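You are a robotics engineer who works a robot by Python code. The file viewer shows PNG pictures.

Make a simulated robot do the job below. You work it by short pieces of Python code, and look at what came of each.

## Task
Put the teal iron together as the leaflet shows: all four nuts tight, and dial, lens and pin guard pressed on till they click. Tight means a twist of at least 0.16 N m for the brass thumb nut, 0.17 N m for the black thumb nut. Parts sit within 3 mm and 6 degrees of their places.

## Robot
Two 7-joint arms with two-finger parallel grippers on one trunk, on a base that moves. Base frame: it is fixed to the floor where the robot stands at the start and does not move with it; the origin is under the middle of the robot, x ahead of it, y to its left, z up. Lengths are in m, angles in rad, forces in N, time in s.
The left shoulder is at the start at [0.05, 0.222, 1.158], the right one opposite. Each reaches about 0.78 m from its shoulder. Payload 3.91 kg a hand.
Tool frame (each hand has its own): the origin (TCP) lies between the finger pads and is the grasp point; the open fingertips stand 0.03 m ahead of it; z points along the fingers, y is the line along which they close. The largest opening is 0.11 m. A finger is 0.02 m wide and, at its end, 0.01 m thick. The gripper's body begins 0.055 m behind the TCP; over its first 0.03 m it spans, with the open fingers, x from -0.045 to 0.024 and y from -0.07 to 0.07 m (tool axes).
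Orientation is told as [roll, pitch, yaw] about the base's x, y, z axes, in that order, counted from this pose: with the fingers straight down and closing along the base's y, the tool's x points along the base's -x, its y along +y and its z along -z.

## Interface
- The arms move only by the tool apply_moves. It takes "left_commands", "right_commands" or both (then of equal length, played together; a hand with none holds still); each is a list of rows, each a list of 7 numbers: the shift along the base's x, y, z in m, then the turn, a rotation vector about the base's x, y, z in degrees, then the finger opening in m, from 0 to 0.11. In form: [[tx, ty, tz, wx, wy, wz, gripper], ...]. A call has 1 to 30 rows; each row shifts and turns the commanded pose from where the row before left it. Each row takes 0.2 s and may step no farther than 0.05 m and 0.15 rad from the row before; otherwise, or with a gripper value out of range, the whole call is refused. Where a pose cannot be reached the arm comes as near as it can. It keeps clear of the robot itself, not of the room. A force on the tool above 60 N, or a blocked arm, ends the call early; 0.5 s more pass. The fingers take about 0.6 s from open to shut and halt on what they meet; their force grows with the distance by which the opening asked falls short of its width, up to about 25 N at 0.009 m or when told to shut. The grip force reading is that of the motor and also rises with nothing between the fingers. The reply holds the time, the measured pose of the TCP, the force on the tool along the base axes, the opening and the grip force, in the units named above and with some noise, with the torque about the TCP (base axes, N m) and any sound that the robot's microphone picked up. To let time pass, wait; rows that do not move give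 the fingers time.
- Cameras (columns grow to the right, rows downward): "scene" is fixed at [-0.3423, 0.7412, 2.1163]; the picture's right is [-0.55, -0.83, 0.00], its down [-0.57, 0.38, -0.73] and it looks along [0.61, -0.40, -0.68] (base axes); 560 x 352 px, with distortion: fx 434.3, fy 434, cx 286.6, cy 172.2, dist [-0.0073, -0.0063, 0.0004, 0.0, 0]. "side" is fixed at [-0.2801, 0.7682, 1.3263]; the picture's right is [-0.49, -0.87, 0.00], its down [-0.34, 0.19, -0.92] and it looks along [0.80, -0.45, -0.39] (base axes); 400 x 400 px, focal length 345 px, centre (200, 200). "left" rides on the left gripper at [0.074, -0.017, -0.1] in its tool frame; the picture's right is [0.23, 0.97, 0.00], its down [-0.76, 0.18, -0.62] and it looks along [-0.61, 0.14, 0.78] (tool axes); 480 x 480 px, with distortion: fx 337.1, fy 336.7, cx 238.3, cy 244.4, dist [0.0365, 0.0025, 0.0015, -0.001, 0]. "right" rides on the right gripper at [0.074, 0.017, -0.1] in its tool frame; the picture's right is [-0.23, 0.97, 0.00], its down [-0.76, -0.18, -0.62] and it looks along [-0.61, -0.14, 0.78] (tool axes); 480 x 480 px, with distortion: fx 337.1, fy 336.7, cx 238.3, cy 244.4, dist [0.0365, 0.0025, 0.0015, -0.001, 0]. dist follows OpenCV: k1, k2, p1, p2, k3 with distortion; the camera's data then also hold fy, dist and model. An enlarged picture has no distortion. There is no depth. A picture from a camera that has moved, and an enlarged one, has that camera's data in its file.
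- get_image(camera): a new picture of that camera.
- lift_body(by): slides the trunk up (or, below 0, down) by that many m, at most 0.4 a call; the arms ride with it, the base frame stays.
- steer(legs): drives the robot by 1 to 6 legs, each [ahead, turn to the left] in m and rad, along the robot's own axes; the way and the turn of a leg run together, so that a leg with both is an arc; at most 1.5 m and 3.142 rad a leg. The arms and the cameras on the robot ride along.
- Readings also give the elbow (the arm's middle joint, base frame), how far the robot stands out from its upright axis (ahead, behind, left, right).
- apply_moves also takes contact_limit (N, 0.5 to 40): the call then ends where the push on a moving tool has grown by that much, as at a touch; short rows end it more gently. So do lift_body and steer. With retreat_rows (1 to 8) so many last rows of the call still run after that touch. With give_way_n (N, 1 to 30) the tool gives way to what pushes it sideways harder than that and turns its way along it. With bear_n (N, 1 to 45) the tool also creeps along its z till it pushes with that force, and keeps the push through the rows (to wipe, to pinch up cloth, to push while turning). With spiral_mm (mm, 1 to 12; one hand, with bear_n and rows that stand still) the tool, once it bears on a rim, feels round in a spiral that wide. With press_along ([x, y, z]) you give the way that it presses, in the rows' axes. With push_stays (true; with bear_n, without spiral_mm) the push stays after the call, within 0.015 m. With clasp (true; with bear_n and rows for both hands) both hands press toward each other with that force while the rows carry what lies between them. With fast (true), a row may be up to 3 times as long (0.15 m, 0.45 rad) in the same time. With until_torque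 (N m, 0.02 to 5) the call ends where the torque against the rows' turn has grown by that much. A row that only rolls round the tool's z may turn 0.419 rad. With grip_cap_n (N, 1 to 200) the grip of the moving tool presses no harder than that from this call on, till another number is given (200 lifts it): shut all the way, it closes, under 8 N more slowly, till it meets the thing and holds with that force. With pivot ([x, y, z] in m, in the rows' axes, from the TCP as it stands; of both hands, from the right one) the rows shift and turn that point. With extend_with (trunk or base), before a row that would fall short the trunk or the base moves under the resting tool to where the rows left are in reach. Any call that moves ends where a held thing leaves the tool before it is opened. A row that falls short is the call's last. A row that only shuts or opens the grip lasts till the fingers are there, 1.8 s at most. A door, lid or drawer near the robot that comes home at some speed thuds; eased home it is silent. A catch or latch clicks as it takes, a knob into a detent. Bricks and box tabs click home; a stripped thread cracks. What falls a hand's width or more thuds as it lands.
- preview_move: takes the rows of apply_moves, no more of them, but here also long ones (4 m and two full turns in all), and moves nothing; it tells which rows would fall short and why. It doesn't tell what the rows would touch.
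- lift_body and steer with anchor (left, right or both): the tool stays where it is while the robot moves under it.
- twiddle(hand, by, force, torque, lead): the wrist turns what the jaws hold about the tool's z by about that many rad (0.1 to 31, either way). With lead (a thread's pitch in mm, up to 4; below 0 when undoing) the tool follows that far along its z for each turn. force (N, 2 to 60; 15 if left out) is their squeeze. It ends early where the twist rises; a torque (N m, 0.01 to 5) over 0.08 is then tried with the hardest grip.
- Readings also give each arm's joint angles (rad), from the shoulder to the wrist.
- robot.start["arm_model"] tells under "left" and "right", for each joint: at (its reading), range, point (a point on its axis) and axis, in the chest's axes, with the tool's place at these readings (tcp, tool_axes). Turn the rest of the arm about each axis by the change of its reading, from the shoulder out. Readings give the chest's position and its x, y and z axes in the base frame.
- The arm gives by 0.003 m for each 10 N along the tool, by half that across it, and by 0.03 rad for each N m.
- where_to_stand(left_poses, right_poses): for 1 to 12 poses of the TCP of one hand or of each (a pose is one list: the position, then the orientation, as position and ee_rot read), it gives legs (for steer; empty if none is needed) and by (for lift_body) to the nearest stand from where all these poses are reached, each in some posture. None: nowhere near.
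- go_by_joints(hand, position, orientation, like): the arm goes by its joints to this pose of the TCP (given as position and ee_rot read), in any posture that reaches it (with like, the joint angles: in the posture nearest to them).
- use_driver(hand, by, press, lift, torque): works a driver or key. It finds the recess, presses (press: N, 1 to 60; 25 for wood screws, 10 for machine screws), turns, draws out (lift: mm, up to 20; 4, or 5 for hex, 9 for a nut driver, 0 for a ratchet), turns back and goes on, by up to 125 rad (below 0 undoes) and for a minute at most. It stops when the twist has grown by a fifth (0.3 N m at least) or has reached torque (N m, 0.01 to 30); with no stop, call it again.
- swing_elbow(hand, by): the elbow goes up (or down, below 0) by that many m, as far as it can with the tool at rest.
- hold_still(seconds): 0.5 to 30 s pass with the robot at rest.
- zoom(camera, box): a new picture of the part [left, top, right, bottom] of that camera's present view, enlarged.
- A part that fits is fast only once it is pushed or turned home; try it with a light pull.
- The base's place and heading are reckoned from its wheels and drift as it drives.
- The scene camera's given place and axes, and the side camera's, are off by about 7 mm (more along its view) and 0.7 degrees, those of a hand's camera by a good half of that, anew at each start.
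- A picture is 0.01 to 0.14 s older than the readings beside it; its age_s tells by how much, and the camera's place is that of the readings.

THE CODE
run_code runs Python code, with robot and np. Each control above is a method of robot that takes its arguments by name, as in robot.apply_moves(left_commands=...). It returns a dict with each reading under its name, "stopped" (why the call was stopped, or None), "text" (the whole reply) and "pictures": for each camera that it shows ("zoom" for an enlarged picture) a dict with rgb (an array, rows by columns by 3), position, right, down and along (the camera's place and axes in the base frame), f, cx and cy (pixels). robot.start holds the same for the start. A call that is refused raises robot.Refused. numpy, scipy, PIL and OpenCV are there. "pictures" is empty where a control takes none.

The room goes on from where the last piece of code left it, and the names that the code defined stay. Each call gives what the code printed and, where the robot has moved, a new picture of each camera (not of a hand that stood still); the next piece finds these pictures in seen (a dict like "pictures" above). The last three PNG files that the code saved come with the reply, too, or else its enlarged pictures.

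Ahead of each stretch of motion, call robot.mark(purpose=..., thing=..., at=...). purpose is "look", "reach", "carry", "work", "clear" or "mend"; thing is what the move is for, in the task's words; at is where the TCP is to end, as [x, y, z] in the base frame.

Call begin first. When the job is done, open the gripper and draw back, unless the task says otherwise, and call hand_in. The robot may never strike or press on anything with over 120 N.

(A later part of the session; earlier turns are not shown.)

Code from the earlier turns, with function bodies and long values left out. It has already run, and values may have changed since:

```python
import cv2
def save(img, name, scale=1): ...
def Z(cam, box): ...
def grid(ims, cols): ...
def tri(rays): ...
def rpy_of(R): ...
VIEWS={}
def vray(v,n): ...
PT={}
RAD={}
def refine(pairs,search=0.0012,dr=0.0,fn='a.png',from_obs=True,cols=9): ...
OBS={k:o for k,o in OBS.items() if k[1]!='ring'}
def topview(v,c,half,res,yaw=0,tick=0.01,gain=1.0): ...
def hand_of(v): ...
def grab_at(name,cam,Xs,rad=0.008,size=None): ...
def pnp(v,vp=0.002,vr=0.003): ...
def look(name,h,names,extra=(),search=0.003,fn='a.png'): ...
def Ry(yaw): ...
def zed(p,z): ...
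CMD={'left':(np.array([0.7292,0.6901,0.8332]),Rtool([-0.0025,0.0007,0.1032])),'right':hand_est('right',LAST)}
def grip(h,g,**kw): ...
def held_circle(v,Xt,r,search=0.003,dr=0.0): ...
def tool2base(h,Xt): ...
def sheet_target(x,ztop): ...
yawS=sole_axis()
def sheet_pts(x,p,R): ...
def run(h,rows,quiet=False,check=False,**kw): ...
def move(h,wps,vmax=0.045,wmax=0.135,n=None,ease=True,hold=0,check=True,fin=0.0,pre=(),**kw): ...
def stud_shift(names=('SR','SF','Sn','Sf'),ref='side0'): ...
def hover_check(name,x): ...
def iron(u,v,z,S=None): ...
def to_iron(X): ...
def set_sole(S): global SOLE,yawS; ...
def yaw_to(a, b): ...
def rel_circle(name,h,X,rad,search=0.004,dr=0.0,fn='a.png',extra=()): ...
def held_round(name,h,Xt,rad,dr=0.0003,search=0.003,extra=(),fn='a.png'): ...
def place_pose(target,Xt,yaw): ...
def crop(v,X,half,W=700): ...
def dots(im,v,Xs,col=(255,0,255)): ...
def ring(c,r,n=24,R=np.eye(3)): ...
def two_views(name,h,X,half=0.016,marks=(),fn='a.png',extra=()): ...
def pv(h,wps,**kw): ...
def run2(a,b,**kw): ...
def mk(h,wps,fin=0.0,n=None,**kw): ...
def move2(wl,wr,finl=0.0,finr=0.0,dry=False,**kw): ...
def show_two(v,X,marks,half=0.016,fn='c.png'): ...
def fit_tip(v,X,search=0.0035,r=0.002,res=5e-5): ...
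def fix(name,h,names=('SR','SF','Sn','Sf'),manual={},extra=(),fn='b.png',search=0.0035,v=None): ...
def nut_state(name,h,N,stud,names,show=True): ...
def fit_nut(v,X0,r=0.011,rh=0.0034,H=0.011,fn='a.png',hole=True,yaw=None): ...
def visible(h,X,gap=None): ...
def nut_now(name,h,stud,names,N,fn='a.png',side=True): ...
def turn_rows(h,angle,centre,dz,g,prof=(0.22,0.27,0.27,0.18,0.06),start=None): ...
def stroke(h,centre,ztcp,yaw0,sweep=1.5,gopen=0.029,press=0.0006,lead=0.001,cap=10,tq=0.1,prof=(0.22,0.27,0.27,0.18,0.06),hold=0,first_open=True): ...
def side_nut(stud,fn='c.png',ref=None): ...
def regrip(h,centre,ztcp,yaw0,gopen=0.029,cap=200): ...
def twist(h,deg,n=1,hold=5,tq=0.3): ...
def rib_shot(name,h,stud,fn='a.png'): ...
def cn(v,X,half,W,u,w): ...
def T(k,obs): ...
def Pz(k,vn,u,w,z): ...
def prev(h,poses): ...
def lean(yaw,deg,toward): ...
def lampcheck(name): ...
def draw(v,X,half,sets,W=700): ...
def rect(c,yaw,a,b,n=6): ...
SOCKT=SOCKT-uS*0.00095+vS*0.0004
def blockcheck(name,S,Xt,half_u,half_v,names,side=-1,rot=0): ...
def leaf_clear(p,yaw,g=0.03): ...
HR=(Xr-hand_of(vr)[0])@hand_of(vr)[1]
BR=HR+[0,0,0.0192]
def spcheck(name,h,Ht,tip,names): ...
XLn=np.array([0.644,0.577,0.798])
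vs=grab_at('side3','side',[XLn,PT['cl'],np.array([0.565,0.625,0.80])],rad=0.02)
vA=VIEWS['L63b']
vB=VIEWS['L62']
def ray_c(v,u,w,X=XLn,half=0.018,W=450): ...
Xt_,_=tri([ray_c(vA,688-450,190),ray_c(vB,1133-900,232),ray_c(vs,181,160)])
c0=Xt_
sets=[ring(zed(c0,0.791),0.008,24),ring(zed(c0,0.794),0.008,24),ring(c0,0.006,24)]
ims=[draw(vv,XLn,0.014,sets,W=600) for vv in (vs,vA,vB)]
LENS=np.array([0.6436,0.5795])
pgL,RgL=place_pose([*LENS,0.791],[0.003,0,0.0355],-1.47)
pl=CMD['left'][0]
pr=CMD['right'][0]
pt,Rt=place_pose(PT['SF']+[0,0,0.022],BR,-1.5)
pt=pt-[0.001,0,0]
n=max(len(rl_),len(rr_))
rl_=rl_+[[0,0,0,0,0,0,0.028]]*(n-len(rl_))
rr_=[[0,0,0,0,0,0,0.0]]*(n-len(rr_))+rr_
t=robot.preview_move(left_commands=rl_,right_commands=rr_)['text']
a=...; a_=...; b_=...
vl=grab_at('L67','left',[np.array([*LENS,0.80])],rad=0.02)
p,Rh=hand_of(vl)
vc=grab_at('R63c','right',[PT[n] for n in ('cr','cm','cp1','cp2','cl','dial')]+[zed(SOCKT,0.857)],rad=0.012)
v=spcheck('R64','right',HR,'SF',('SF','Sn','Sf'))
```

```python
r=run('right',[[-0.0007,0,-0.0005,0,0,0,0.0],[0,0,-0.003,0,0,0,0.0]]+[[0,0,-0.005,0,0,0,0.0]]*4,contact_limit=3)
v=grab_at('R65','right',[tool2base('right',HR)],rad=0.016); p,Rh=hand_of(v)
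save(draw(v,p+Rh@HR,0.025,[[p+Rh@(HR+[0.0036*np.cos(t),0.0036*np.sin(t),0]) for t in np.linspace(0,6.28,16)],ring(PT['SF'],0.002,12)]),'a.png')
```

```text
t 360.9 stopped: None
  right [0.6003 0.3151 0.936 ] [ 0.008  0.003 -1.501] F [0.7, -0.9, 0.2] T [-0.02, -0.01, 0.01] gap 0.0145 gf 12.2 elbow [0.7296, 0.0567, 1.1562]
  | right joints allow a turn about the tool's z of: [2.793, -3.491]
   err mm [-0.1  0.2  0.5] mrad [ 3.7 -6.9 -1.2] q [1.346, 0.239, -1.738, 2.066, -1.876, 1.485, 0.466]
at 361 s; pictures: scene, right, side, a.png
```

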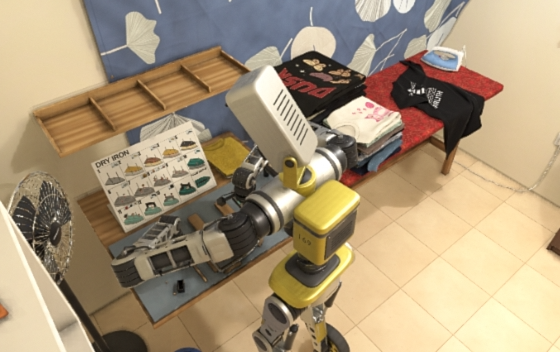

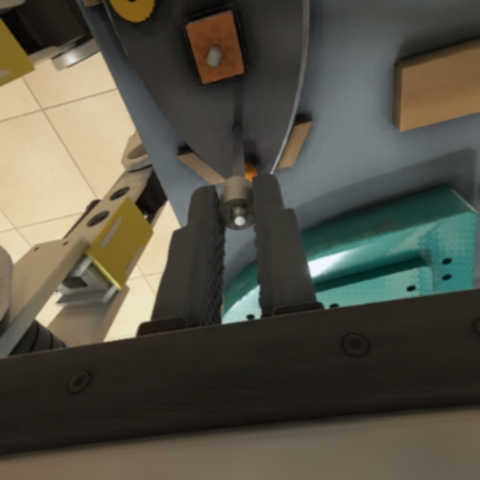

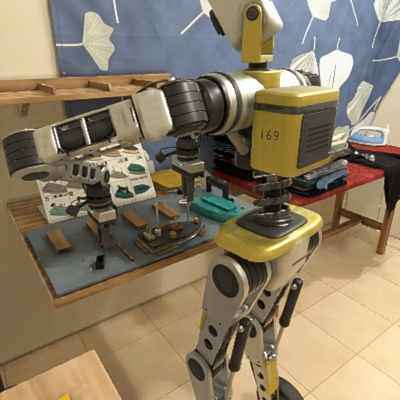

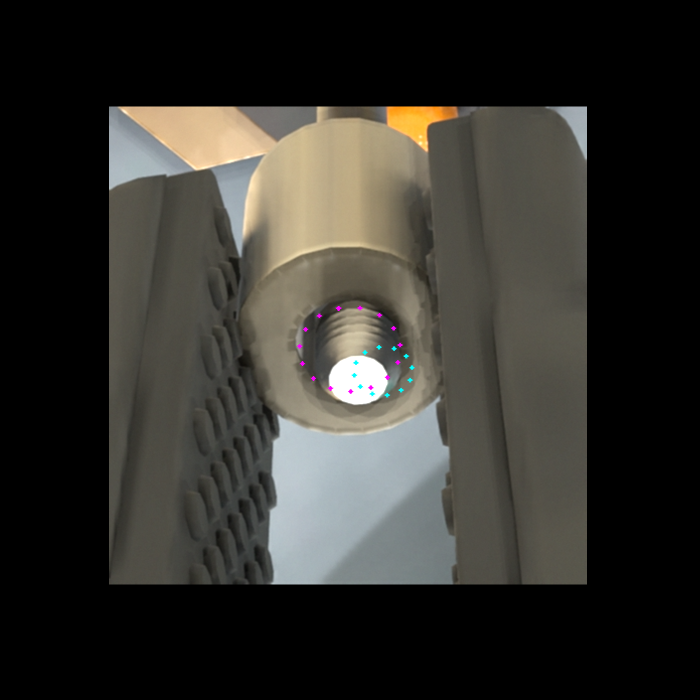

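```python
dz=CMD['right'][0][2]-0.880
robot.mark(purpose='carry',thing='spacer',at=(CMD['right'][0]-[0,0,dz]).tolist())
r=run('right',[[0,0,-dz/12,0,0,0,0.0]]*12,contact_limit=3)
if r['right_position'][2]<0.886:
    robot.mark(purpose='clear',thing='spacer',at=CMD['right'][0].tolist())
    r=run('right',[[0,0,0.001,0,0,0,0.03]])
save(Z('side',[150,190,216,256])['rgb'],'c.png',2.2)
```

```text
t 363.6 stopped: None
  right [0.5996 0.3135 0.8818] [ 0.01   0.004 -1.501] F [1.1, 2.4, 0.6] T [0.05, -0.03, 0.01] gap 0.0145 gf 12.0 elbow [0.7204, 0.0589, 1.1284]
  | right joints allow a turn about the tool's z of: [2.967, -3.491]
   err mm [-0.7 -0.9  1.6] mrad [ 5.3 -8.1 -0.5] q [1.251, 0.232, -1.836, 1.986, -2.007, 1.4, 0.44]
t 364.4 stopped: None
  right [0.5979 0.3146 0.8832] [ 0.01   0.004 -1.501] F [0.1, -0.6, 0.4] T [0.02, 0.0, 0.04] gap 0.0303 gf 0.1 elbow [0.7177, 0.0586, 1.128]
  | right joints allow a turn about the tool's z of: [2.967, -3.491]
   err mm [-2.2 -0.3  1.5] mrad [ 5.5 -8.  -0.2] q [1.251, 0.23, -1.836, 1.988, -2.007, 1.401, 0.443]
at 364 s; pictures: scene, right, side, c.png
```

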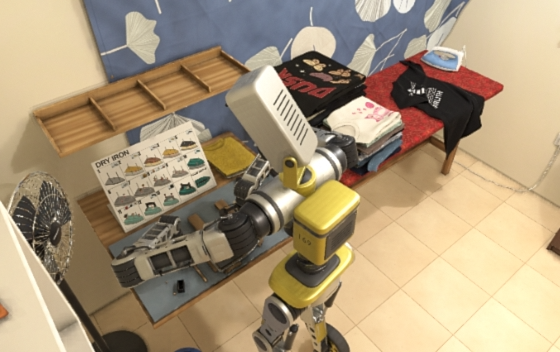

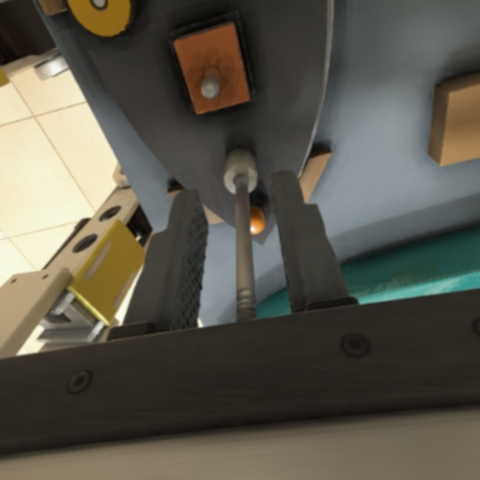

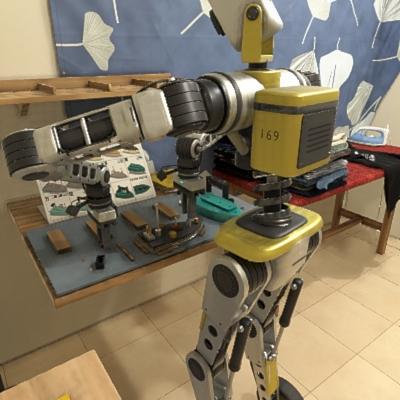

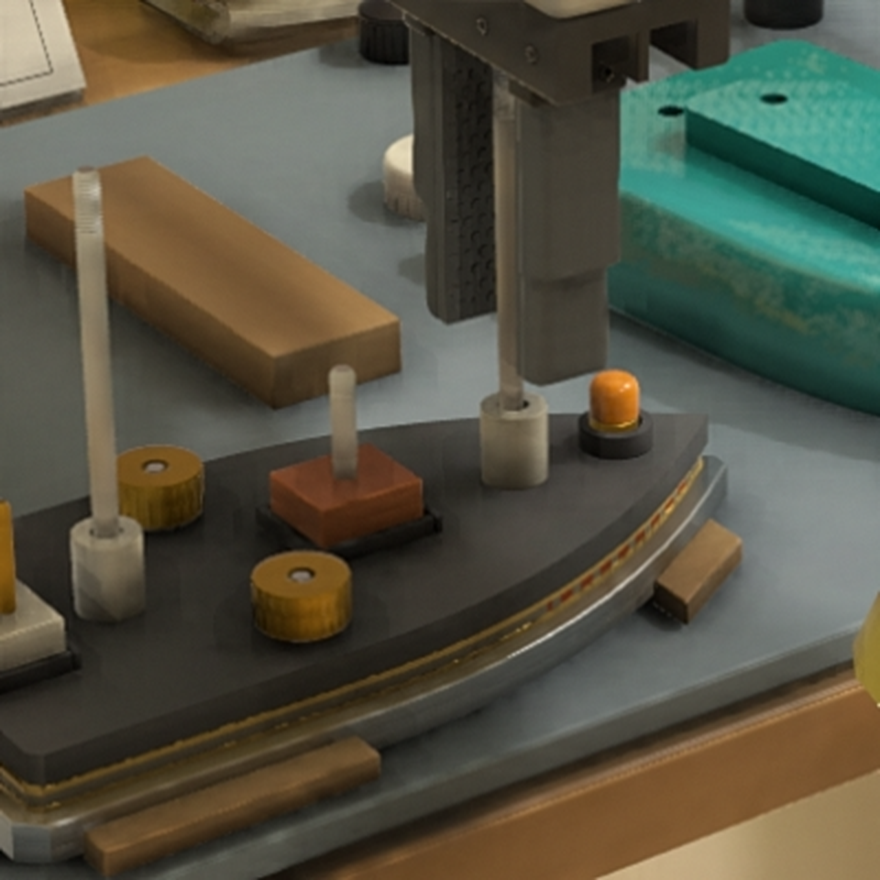

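```python
uC=(PT['cf']-PT['cr']); print(np.linalg.norm(uC)); uC[2]=0; uC/=np.linalg.norm(uC); yC=np.arctan2(uC[1],uC[0]); print(yC)
vC=np.array([-uC[1],uC[0],0])
for n in ('cm','cl','cp1','cp2'): d=PT[n]-PT['cr']; print(n,np.round([d@uC*1000,d@vC*1000,d[2]*1000],1))
cc=PT['cr']+uC*0.055
ims=[topview(VIEWS[n],zed(cc,z),0.125,3e-4,yaw=yC,tick=0.01,gain=1.2)[:,170:660] for n,z in (('R63c',0.8392),('R3',0.8392),('R4',0.8392))]
save(np.hstack(ims),'a.png',1.2)
```

```text
0.10990022835674705
-2.9345173969378715
cm [62.9  0.1 -0. ]
cl [138.7   0.2 -11.2]
cp1 [-32.1  -9.4 -11.1]
cp2 [-32.1   9.6 -11.1]
at 364 s; pictures: a.png
```

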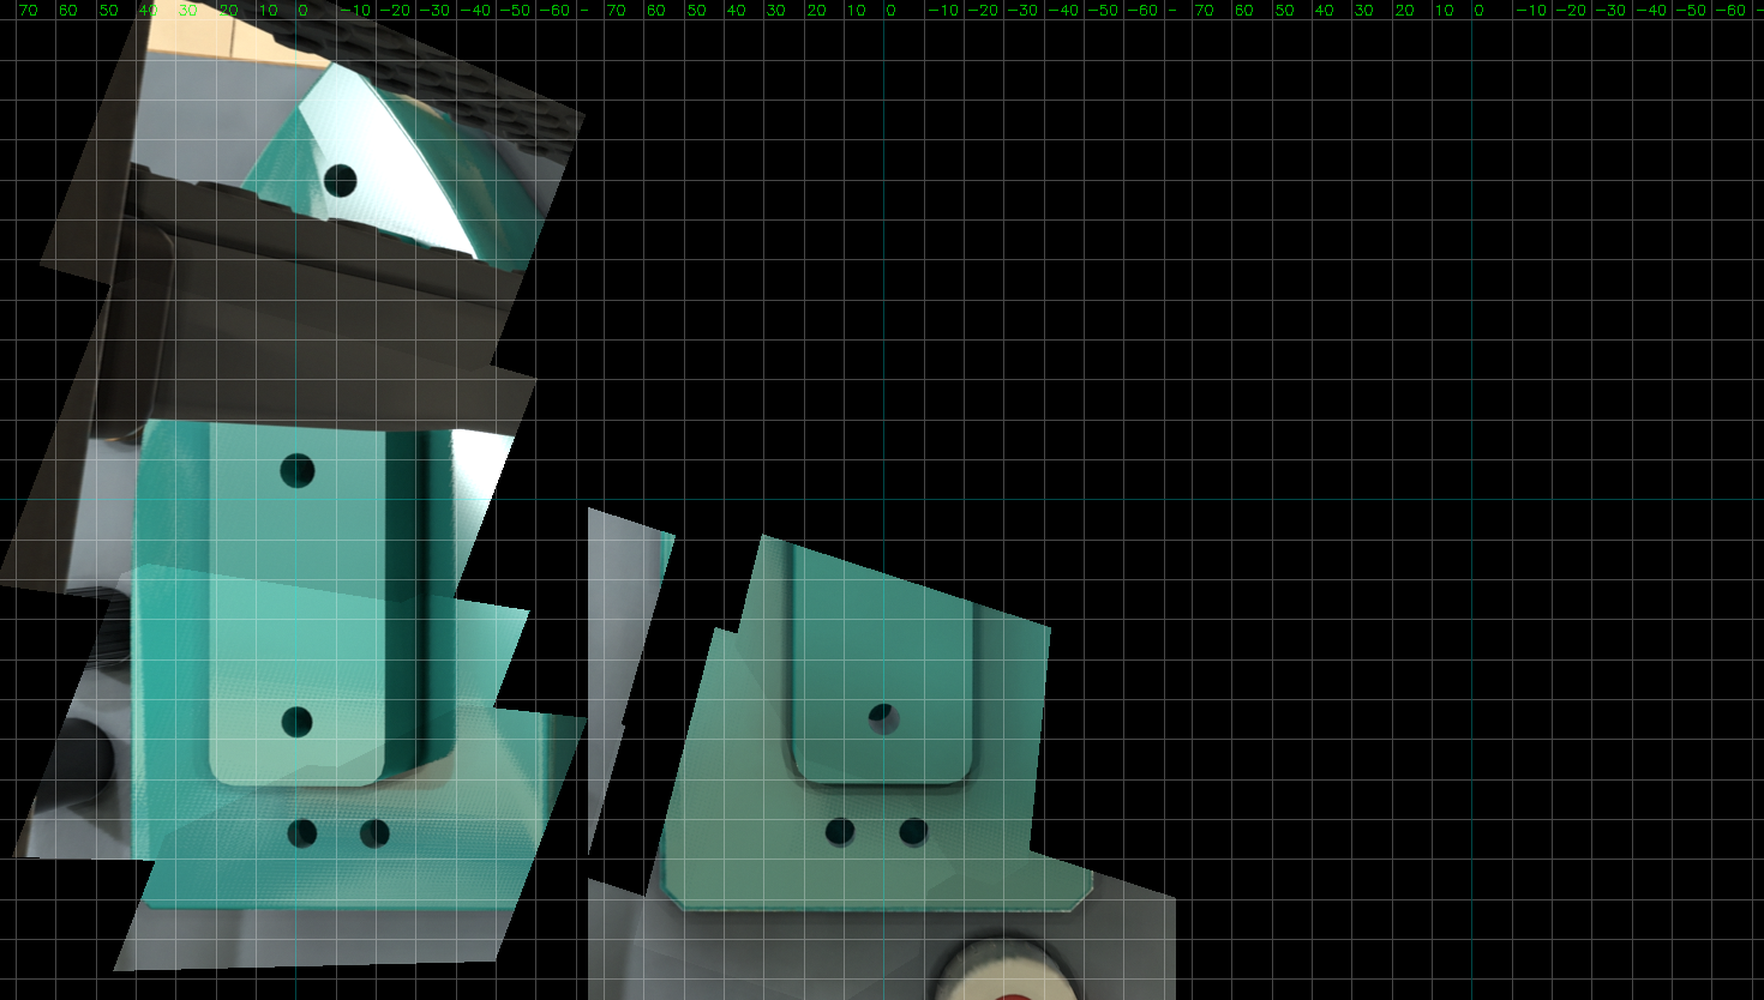

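```python
pg=zed(PT['cr']+uC*0.045,0.8612); Rg=Ry(yC)
pa=CMD['right'][0]
wps=[(pa+[0.002,-0.034,0.015],Ry(-1.53),0.034),(np.array([0.655,0.195,0.908]),Ry(yC+0.35),0.056),(zed(pg,0.888),Rg,0.06),(pg,Rg,0.06)]
robot.mark(purpose='reach',thing='cover',at=pg.tolist())
rows=mk('right',wps,fin=0.014); b_=pa.copy(); y_=-1.5
for b in rows: b_=b_+b[:3]; y_+=np.radians(b[5]); print(np.round(b_,3),round(y_,2),round(b[6],3))
```

```text
[0.601 0.296 0.89 ] -1.52 0.032
[0.604 0.27  0.898] -1.61 0.036
[0.609 0.255 0.901] -1.74 0.04
[0.614 0.243 0.903] -1.87 0.043
[0.621 0.234 0.905] -2.0 0.046
[0.628 0.226 0.906] -2.13 0.048
[0.636 0.218 0.907] -2.26 0.051
[0.643 0.21  0.908] -2.39 0.053
[0.651 0.201 0.908] -2.52 0.055
[0.66  0.188 0.907] -2.65 0.057
[0.671 0.172 0.902] -2.78 0.059
[0.678 0.162 0.891] -2.91 0.06
[0.678 0.161 0.875] -2.93 0.06
[0.678 0.161 0.867] -2.93 0.06
[0.678 0.161 0.863] -2.93 0.06
[0.678 0.161 0.861] -2.93 0.06
at 364 s; pictures: none, as the robot has not moved
```

```python
r=run('right',rows,check=True)
v=look('R66','right',['cr','cm','cp1','cp2','cf'],extra=[PT['cr']+uC*0.03+vC*s*0.022 for s in (-1,1)],fn='b.png')
p,Rh=hand_of(v); print({n:np.round((PT[n]-p)@Rh*1000,1) for n in ('cr','cm','cf')})
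save(Z('side',[130,195,210,275])['rgb'],'c.png',2.2)
```

```text
t 367.9 stopped: None
  right [0.6779 0.1598 0.8602] [ 0.003  0.005 -2.934] F [0.8, -0.1, 1.3] T [0.0, 0.01, -0.02] gap 0.0593 gf 0.1 elbow [0.6744, -0.119, 1.125]
  | right joints allow a turn about the tool's z of: [1.745, -4.712]
   err mm [-0.1 -0.4 -1. ] mrad [-1.4 -5.3  0.1] q [1.093, 0.84, -1.7, 2.122, -2.114, 1.344, 1.408]
R66 pnp res mm {'cr': 0.04, 'cm': 0.04} d [ 0.1 -0.4  1.7  0.7  0.4 -0. ]
 hand [0.6786 0.161  0.8604] [ 0.0018  0.0056 -2.9327] read [0.6779, 0.1598, 0.8602] [0.003, 0.005, -2.934]
{'cr': array([44.5, -0.3, 21.4]), 'cm': array([-18.4,  -0.4,  21.1]), 'cf': array([-65.4,  -0.5,  20.8])}
at 368 s; pictures: scene, right, side, b.png, c.png
```

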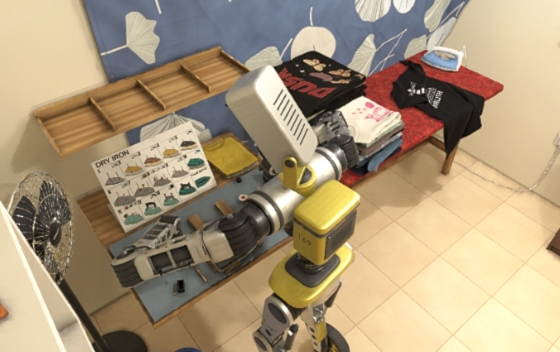

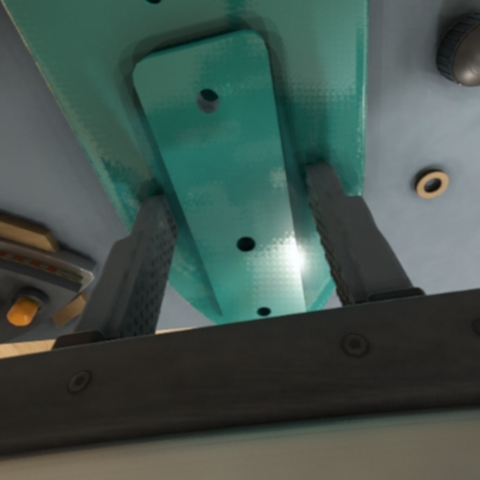

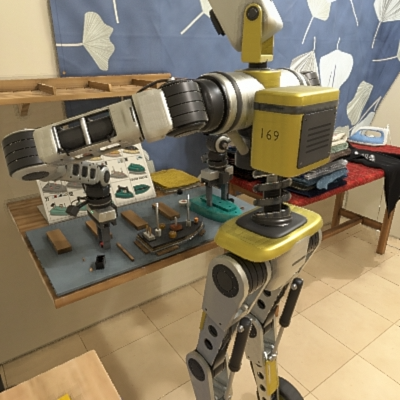

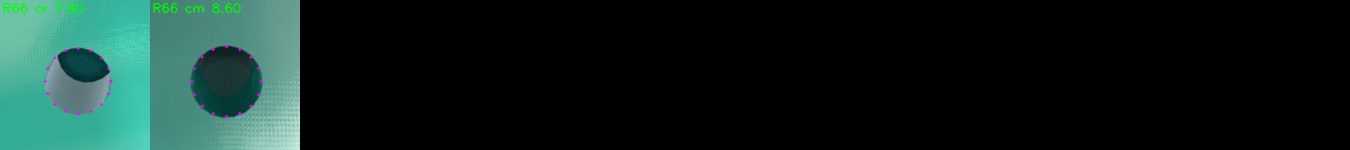

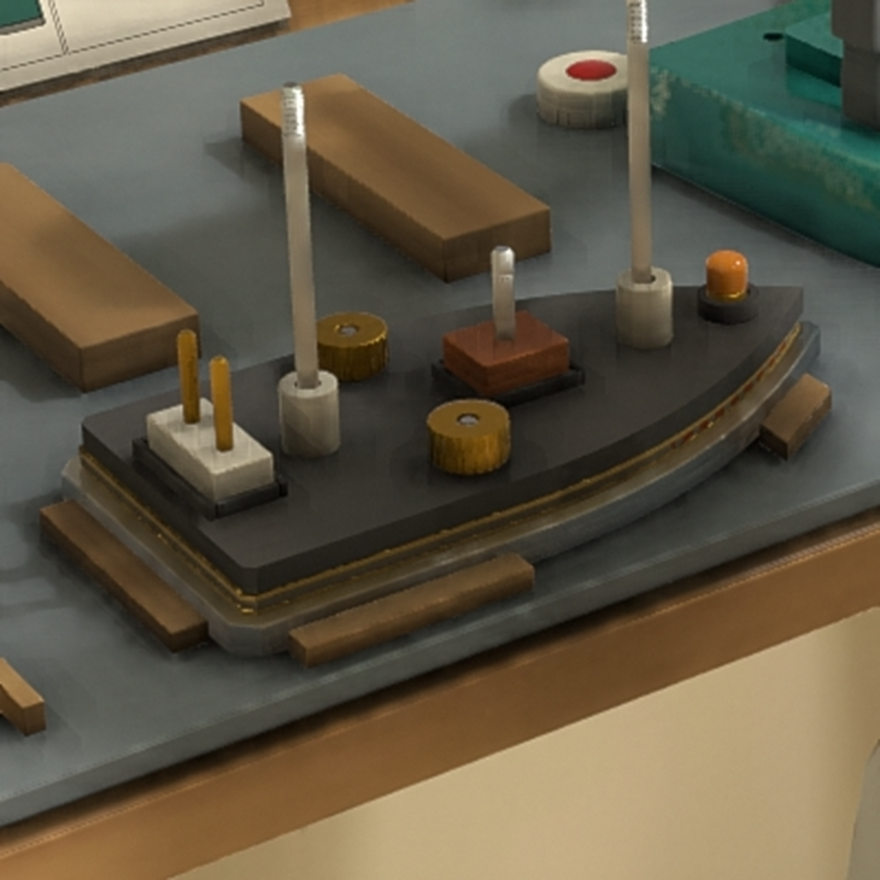

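```python
print([l for l in r['text'].split('\n') if 'stands out' in l or 'robot x' in l])
r=grip('right',0.0,grip_cap_n=200)
def cover_in_tool(name,z0):
    Xt={'cr':np.array([0.0445,0,z0]),'cm':np.array([-0.0184,0,z0]),'cf':np.array([-0.0654,0,z0])}
    v=grab_at(name,'right',[tool2base('right',x) for x in Xt.values()],rad=0.008); out={}; ims=[]
    for n,x in Xt.items():
        X,rr,vis,nn=held_circle(v,x,RAD[n],0.003,0.0); out[n]=X; ims.append(cv2.resize(vis,(300,300)))
    save(np.hstack(ims),'b.png')
    print({n:np.round(x*1000,2) for n,x in out.items()},'span',np.linalg.norm(out['cr']-out['cf']),np.linalg.norm(out['cr']-out['cm']))
    return out
HC=cover_in_tool('R67',0.0212)
print(stud_shift())
```

```text
['robot x, y, heading: [0.3367, 0.24, 0.247]', 'stands out: [0.438, 0.293, 0.519, 0.492]']
t 368.9 stopped: None
  right [0.6779 0.1598 0.8602] [ 0.003  0.005 -2.934] F [0.6, -0.2, 0.0] T [-0.1, -0.23, 0.0] gap 0.0438 gf 25.7 elbow [0.6744, -0.119, 1.125]
  | right joints allow a turn about the tool's z of: [1.745, -4.712]
   err mm [-0.1 -0.4 -1. ] mrad [-1.4 -5.3  0.6] q [1.093, 0.84, -1.7, 2.122, -2.114, 1.344, 1.407]
{'cr': array([44.59,  0.14, 21.2 ]), 'cm': array([-18.5 ,   0.02,  21.2 ]), 'cf': array([-65.69,  -0.28,  21.2 ])} span 0.11027577150602935 0.06308760030703338
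stud shift across side view {'SR': (0.0, 0.96), 'SF': (-0.13, 0.9), 'Sn': (-1.44, -0.03), 'Sf': (-1.18, 0.1)}
None
at 369 s; pictures: scene, right, side, b.png
```

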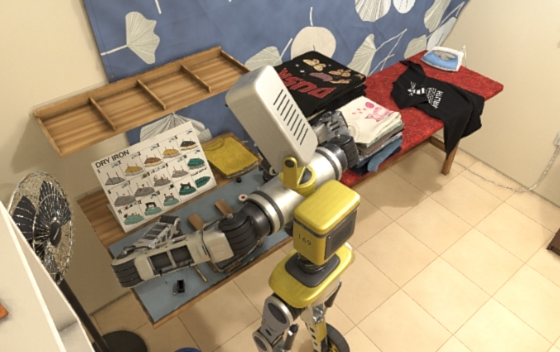

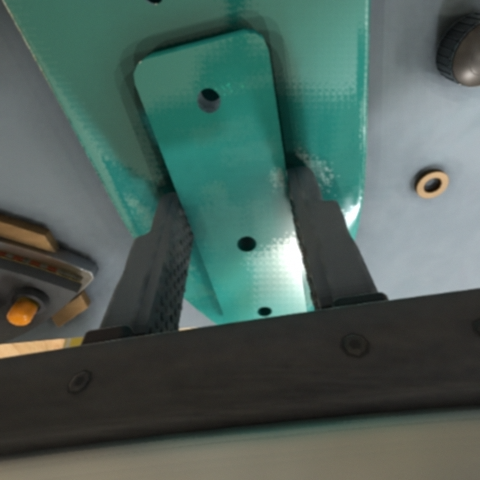

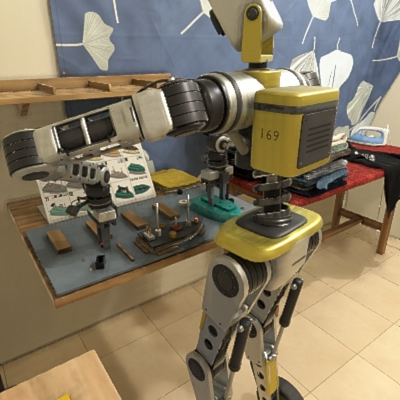

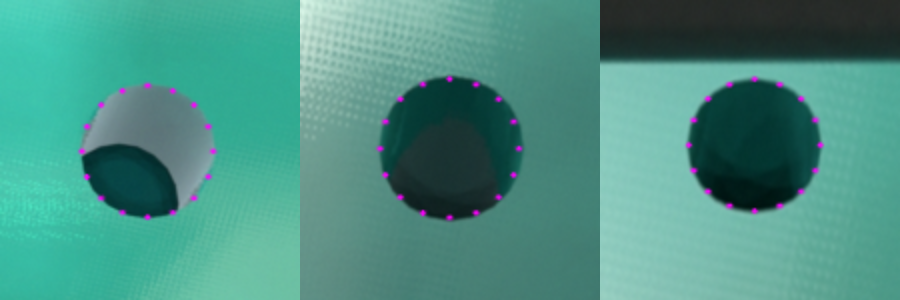

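```python
MID=(PT['SR']+PT['SF'])/2
def cover_pose(HC,dz):
    d=HC['cf']-HC['cr']; y=yawS-np.arctan2(d[1],-d[0])
    return place_pose(MID+[0,0,dz],(HC['cf']+HC['cr'])/2,y)+(y,)
pt,Rt,yt=cover_pose(HC,0.021); pt=pt-[0.001,0.0005,0]; print(pt,yt)
pa=CMD['right'][0]
wps=[(pa+[0,0.002,0.05],None,0.0),(np.array([0.668,0.20,0.99]),Ry(-2.6),0.0),(np.array([0.635,0.30,1.014]),Ry(-1.9),0.0),(zed(pt,1.008),Rt,0.0),(pt,Rt,0.0)]
rows=mk('right',wps,fin=0.016,wmax=0.12)
b_=pa.copy(); y_=yC
for b in rows: b_=b_+b[:3]; y_+=np.radians(b[5]); print(np.round(b_,3),round(y_,2),'tip',np.round(b_[:2]+0.127*np.array([np.cos(y_),np.sin(y_)]),3))
print(robot.preview_move(right_commands=rows)['text'])
```

```text
[0.5938 0.3803 0.9653] -1.4597847030095754
[0.678 0.162 0.884] -2.93 tip [0.554 0.136]
[0.678 0.165 0.925] -2.89 tip [0.555 0.133]
[0.675 0.177 0.96 ] -2.77 tip [0.556 0.131]
[0.67  0.194 0.985] -2.65 tip [0.558 0.134]
[0.665 0.209 0.995] -2.53 tip [0.562 0.136]
[0.661 0.225 1.001] -2.41 tip [0.566 0.14 ]
[0.656 0.241 1.006] -2.29 tip [0.572 0.145]
[0.65  0.258 1.01 ] -2.17 tip [0.579 0.153]
[0.644 0.277 1.013] -2.05 tip [0.585 0.164]
[0.637 0.295 1.014] -1.93 tip [0.592 0.176]
[0.627 0.318 1.014] -1.81 tip [0.597 0.195]
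[0.612 0.347 1.013] -1.69 tip [0.597 0.221]
[0.599 0.371 1.011] -1.57 tip [0.599 0.244]
[0.594 0.38  1.004] -1.46 tip [0.608 0.254]
[0.594 0.38  0.981] -1.46 tip [0.608 0.254]
[0.594 0.38  0.973] -1.46 tip [0.608 0.254]
[0.594 0.38  0.968] -1.46 tip [0.608 0.254]
[0.594 0.38  0.965] -1.46 tip [0.608 0.254]
every row is in reach
at 369 s; pictures: scene, side
```

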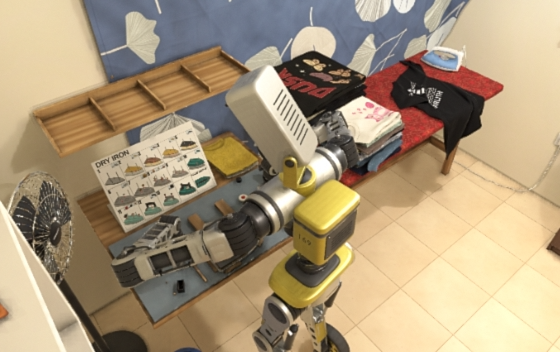

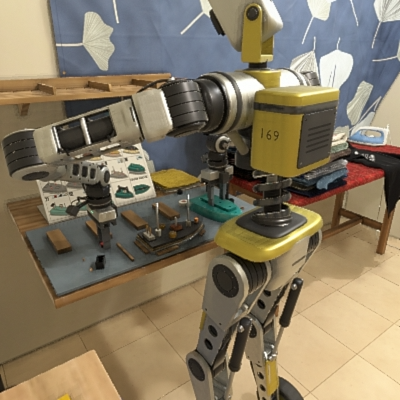

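```python
robot.mark(purpose='carry',thing='cover',at=pt.tolist())
r=run('right',rows)
HC=cover_in_tool('R68',0.0212)
v=grab_at('R68b','right',[PT['dial'],tool2base('right',HC['cr'])],rad=0.012)
refine([('R68b','dial')],search=0.004,fn='a.png'); pnp(v,vp=0.0009,vr=0.0015); v.obs={k:OBS.pop(k) for k in [k for k in OBS if k[0]=='R68b']}
p,Rh=hand_of(v); print('hand',p,rpy_of(Rh))
for n,s in (('cr','SR'),('cf','SF')): print(n,'minus tip mm',np.round((p+Rh@HC[n]-PT[s])*1000,2))
save(draw(v,p+Rh@HC['cr'],0.008,[ring(PT['SR'],0.002,16),ring(p+Rh@HC['cr']-[0,0,0.014],0.0039,24)],W=500),'a.png')
save(Z('side',[130,170,210,250])['rgb'],'c.png',2.2)
```

```text
t 372.8 stopped: None
  right [0.592  0.3804 0.967 ] [ 0.003  0.001 -1.466] F [0.8, -0.1, -1.9] T [0.0, 0.01, 0.04] gap 0.0438 gf 25.2 elbow [0.7215, 0.1213, 1.1701]
  | right joints allow a turn about the tool's z of: [2.793, -3.316]
   err mm [-2.   0.1  2. ] mrad [ 2.3 -3.6 -6.4] q [1.398, 0.028, -1.656, 1.869, -1.768, 1.536, 0.424]
{'cr': array([44.59,  0.11, 21.2 ]), 'cm': array([-18.47,  -0.09,  21.2 ]), 'cf': array([-65.66,  -0.26,  21.2 ])} span 0.11025063775325745 0.06306281714489133
R68b pnp res mm {'dial': 0.01} d [ 0.3 -0.6  0.8  1.   0.6  0.1]
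hand [0.5924 0.3807 0.9675] [ 0.0041  0.0019 -1.4651]
cr minus tip mm [-2.14  0.06 23.24]
cf minus tip mm [-2.66 -0.24 23.03]
at 373 s; pictures: scene, right, side, b.png, a.png, c.png
```

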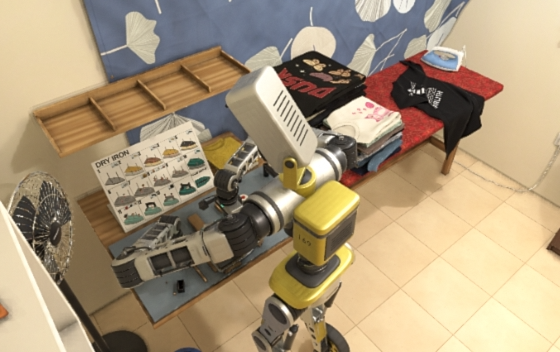

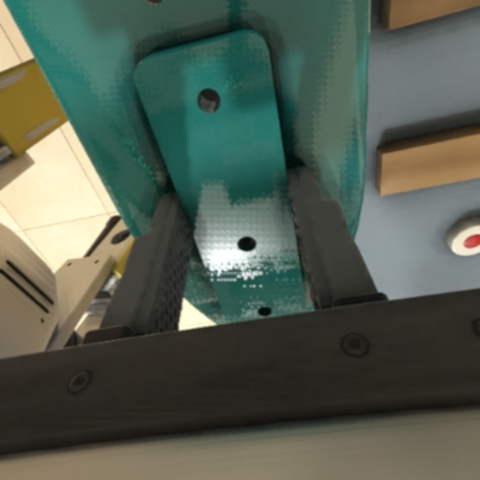

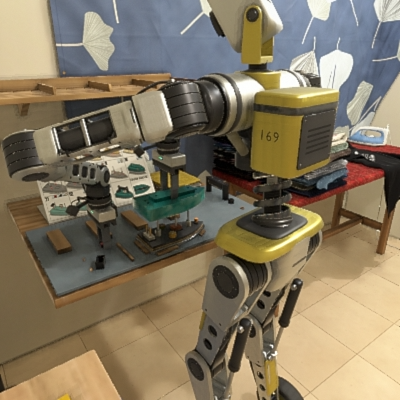

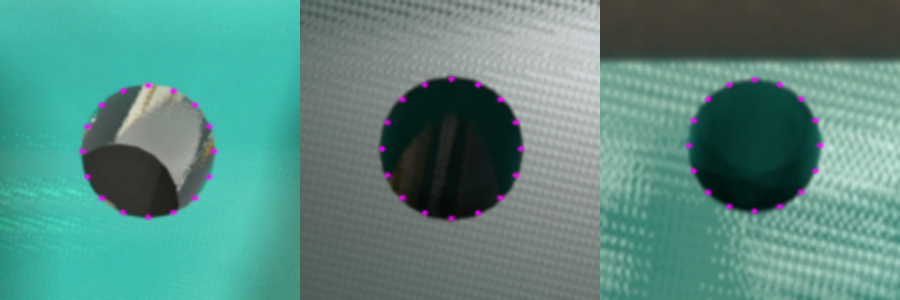

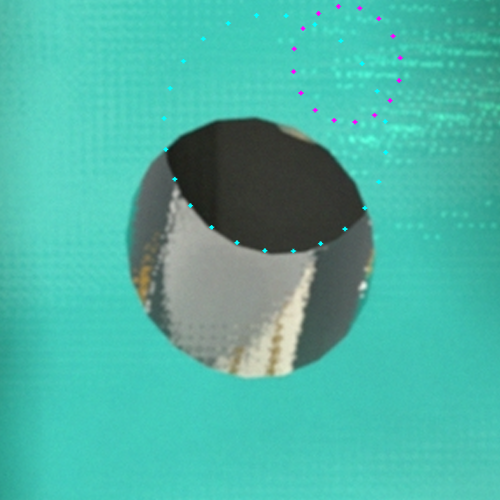

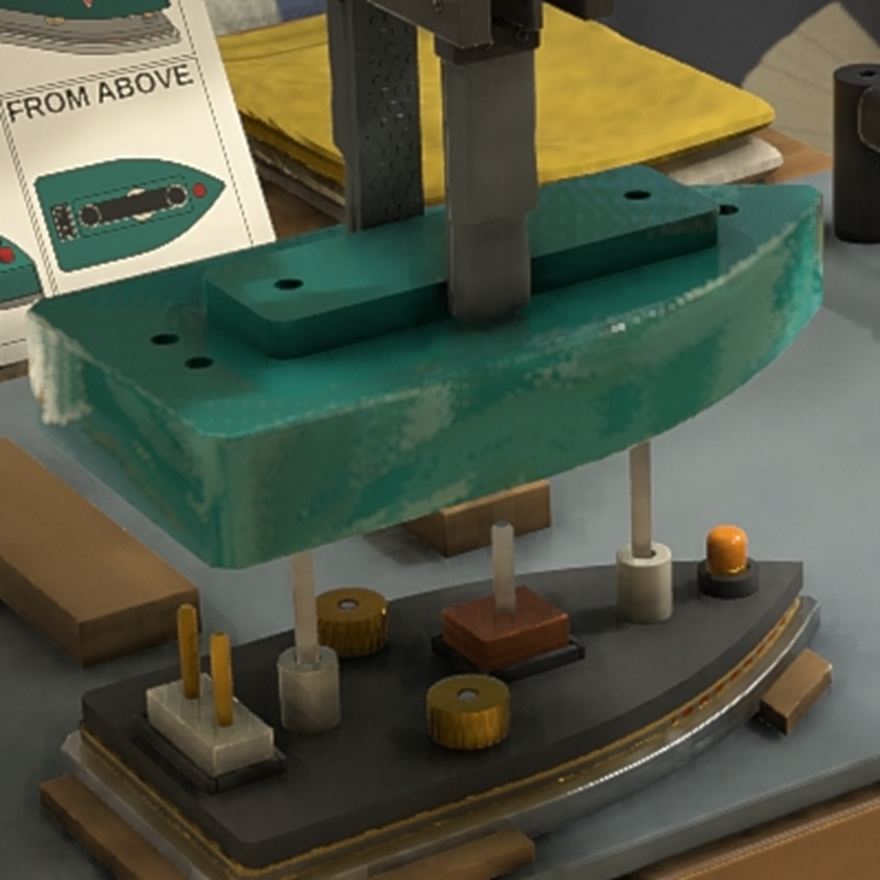

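```python
r=run('right',[[0.001,0,-0.003,0,0,0.2,0.0],[0,0,-0.003,0,0,0,0.0],[0,0,-0.0015,0,0,0,0.0]])
def covercheck(name):
    v=grab_at(name,'right',[PT['dial'],tool2base('right',HC['cr']),tool2base('right',HC['cf'])],rad=0.012)
    refine([(name,'dial')],search=0.004,fn='b.png'); pnp(v,vp=0.0009,vr=0.0015); v.obs={k:OBS.pop(k) for k in [k for k in OBS if k[0]==name]}
    p,Rh=hand_of(v); print('hand',p,rpy_of(Rh))
    for n,s in (('cr','SR'),('cf','SF')): print(n,'minus tip mm',np.round((p+Rh@HC[n]-PT[s])*1000,2))
    save(np.hstack([cv2.resize(draw(v,p+Rh@HC[n],0.008,[ring(PT[s],0.002,16),ring(p+Rh@HC[n]-[0,0,0.014],0.0039,24)],W=500),(500,500)) for n,s in (('cr','SR'),('cf','SF'))]),'a.png'); return v
v=covercheck('R69')
```

```text
t 373.7 stopped: None
  right [0.595  0.3803 0.9587] [ 0.004  0.002 -1.458] F [0.3, -0.8, -1.4] T [-0.06, 0.01, -0.03] gap 0.0438 gf 24.5 elbow [0.7194, 0.1219, 1.1631]
  | right joints allow a turn about the tool's z of: [2.793, -3.316]
   err mm [-0.2  0.   1.1] mrad [ 2.5 -4.3 -1. ] q [1.386, 0.031, -1.672, 1.857, -1.784, 1.522, 0.403]
R69 pnp res mm {'dial': 0.01} d [ 0.2 -0.4  0.5  0.6  0.4  0.1]
hand [0.5952 0.3804 0.9589] [ 0.0046  0.0022 -1.4563]
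cr minus tip mm [ 0.26 -0.22 14.7 ]
cf minus tip mm [ 0.71 -0.43 14.45]
at 374 s; pictures: scene, right, side, b.png, a.png
```

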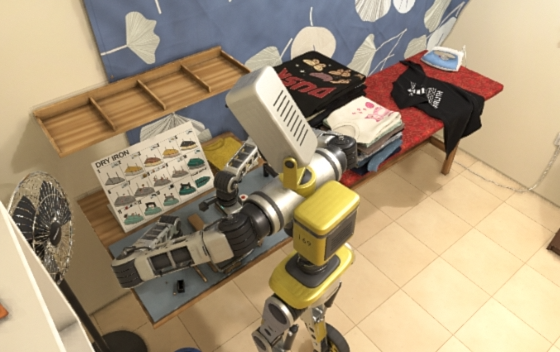

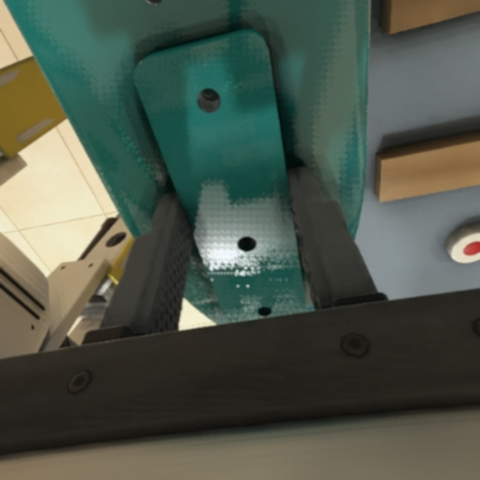

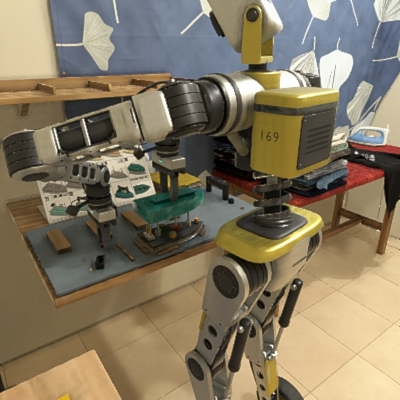

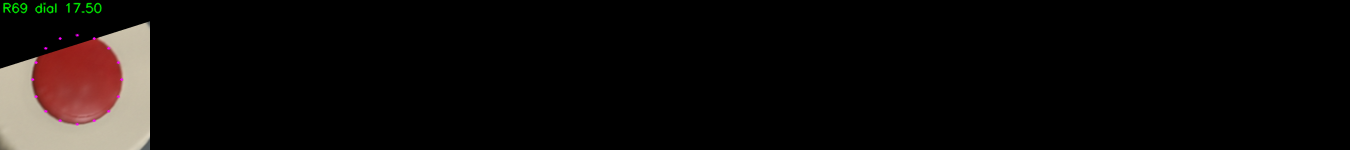

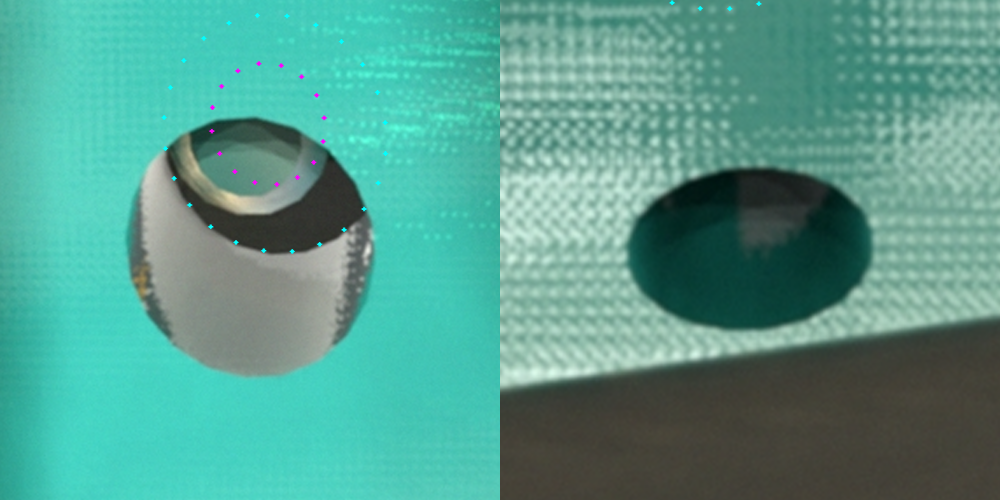

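```python
r=run('right',[[-0.0005,0,-0.001,0,0,-0.05,0.0],[0,0,-0.002,0,0,0,0.0],[0,0,-0.003,0,0,0,0.0]]+[[0,0,-0.005,0,0,0,0.0]]*3,contact_limit=4)
v=covercheck('R70')
```

```text
t 375.3 stopped: None
  right [0.5939 0.3803 0.9381] [ 0.004  0.002 -1.456] F [0.4, 1.4, -1.3] T [0.02, -0.01, -0.01] gap 0.0438 gf 24.1 elbow [0.7161, 0.118, 1.1559]
  | right joints allow a turn about the tool's z of: [2.793, -3.316]
   err mm [-0.9  0.   1.9] mrad [ 3.1 -4.2  0.8] q [1.353, 0.028, -1.71, 1.84, -1.826, 1.491, 0.4]
R70 pnp res mm {'dial': 0.02} d [-0.7  0.6 -1.5 -3.7 -3.5  0.1]
hand [0.5897 0.3763 0.939 ] [ 0.0035  0.0021 -1.4575]
cr minus tip mm [-5.23 -4.41 -5.24]
cf minus tip mm [-4.93 -4.63 -5.48]
at 375 s; pictures: scene, right, side, b.png, a.png
```

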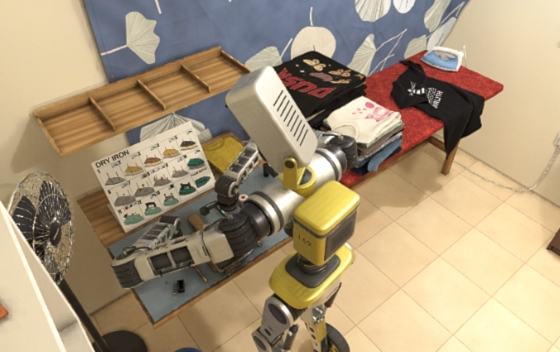

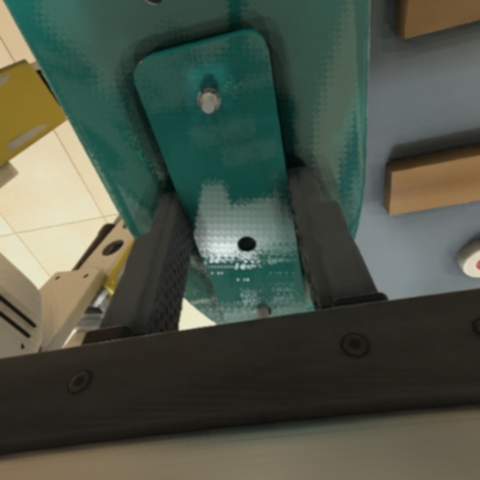

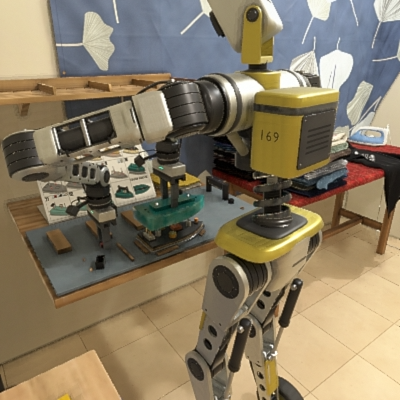

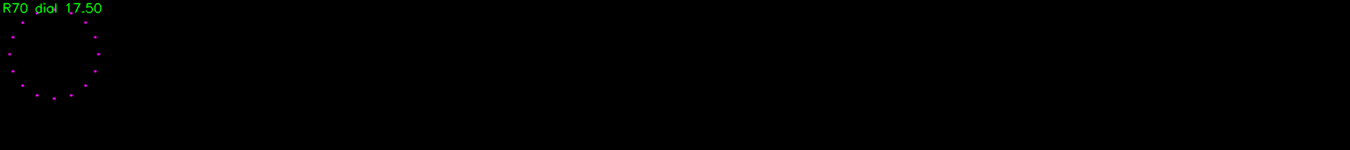

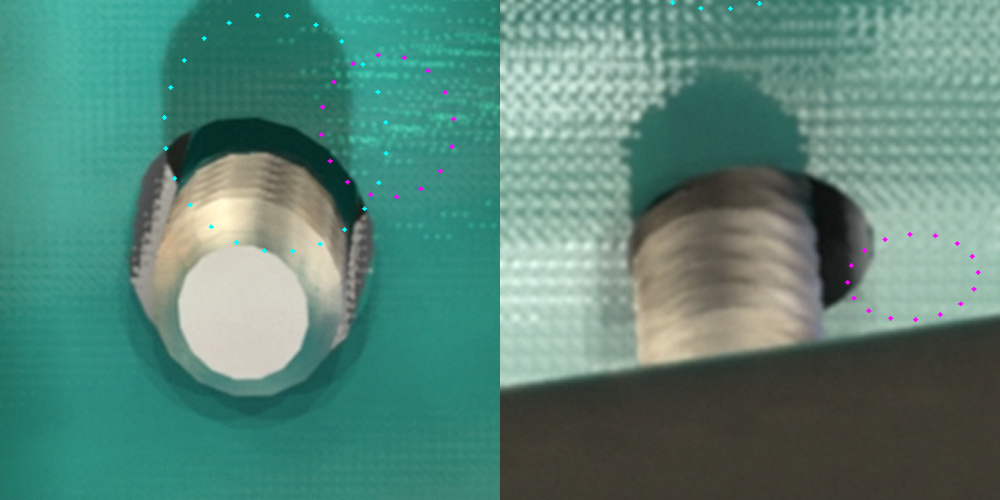

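```python
robot.mark(purpose='carry',thing='cover',at=(CMD['right'][0]-[0,0,0.068]).tolist())
r=run('right',[[-0.0002,0,-0.005,0,0,-0.22,0.0]]+[[0,0,-0.005,0,0,0,0.0]]*11+[[0,0,-0.003,0,0,0,0.0]]*2+[[0,0,-0.002,0,0,0,0.0]]*3,contact_limit=4)
HC2=cover_in_tool('R71',0.0212)
save(Z('side',[130,190,210,270])['rgb'],'c.png',2.2)
```

```text
t 379.2 stopped: stopped in row 17 (right hand): the force on the tool changed by as much as was asked; the commanded pose now lies on the row's line, as far along as the tool got
  right [0.5952 0.379  0.8697] [ 0.001  0.004 -1.467] F [0.5, -0.5, 1.9] T [0.13, 0.18, 0.05] gap 0.0438 gf 25.0 elbow [0.7063, 0.1219, 1.1218]
  | right joints allow a turn about the tool's z of: [3.142, -3.491]
  | stopped in row 17 (right hand): the force on the tool changed by as much as was asked; the commanded pose now lies on the row's line, as far along as the tool got
   err mm [ 0.5 -0.7  0. ] mrad [ 5.  -1.3 -6.2] q [1.241, 0.019, -1.827, 1.738, -1.951, 1.377, 0.372]
{'cr': array([44.54,  0.21, 21.2 ]), 'cm': array([-18.34,  -0.08,  21.2 ]), 'cf': array([-65.62,  -0.26,  21.2 ])} span 0.11016352405061304 0.06287565730272726
at 379 s; pictures: scene, right, side, b.png, c.png
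```

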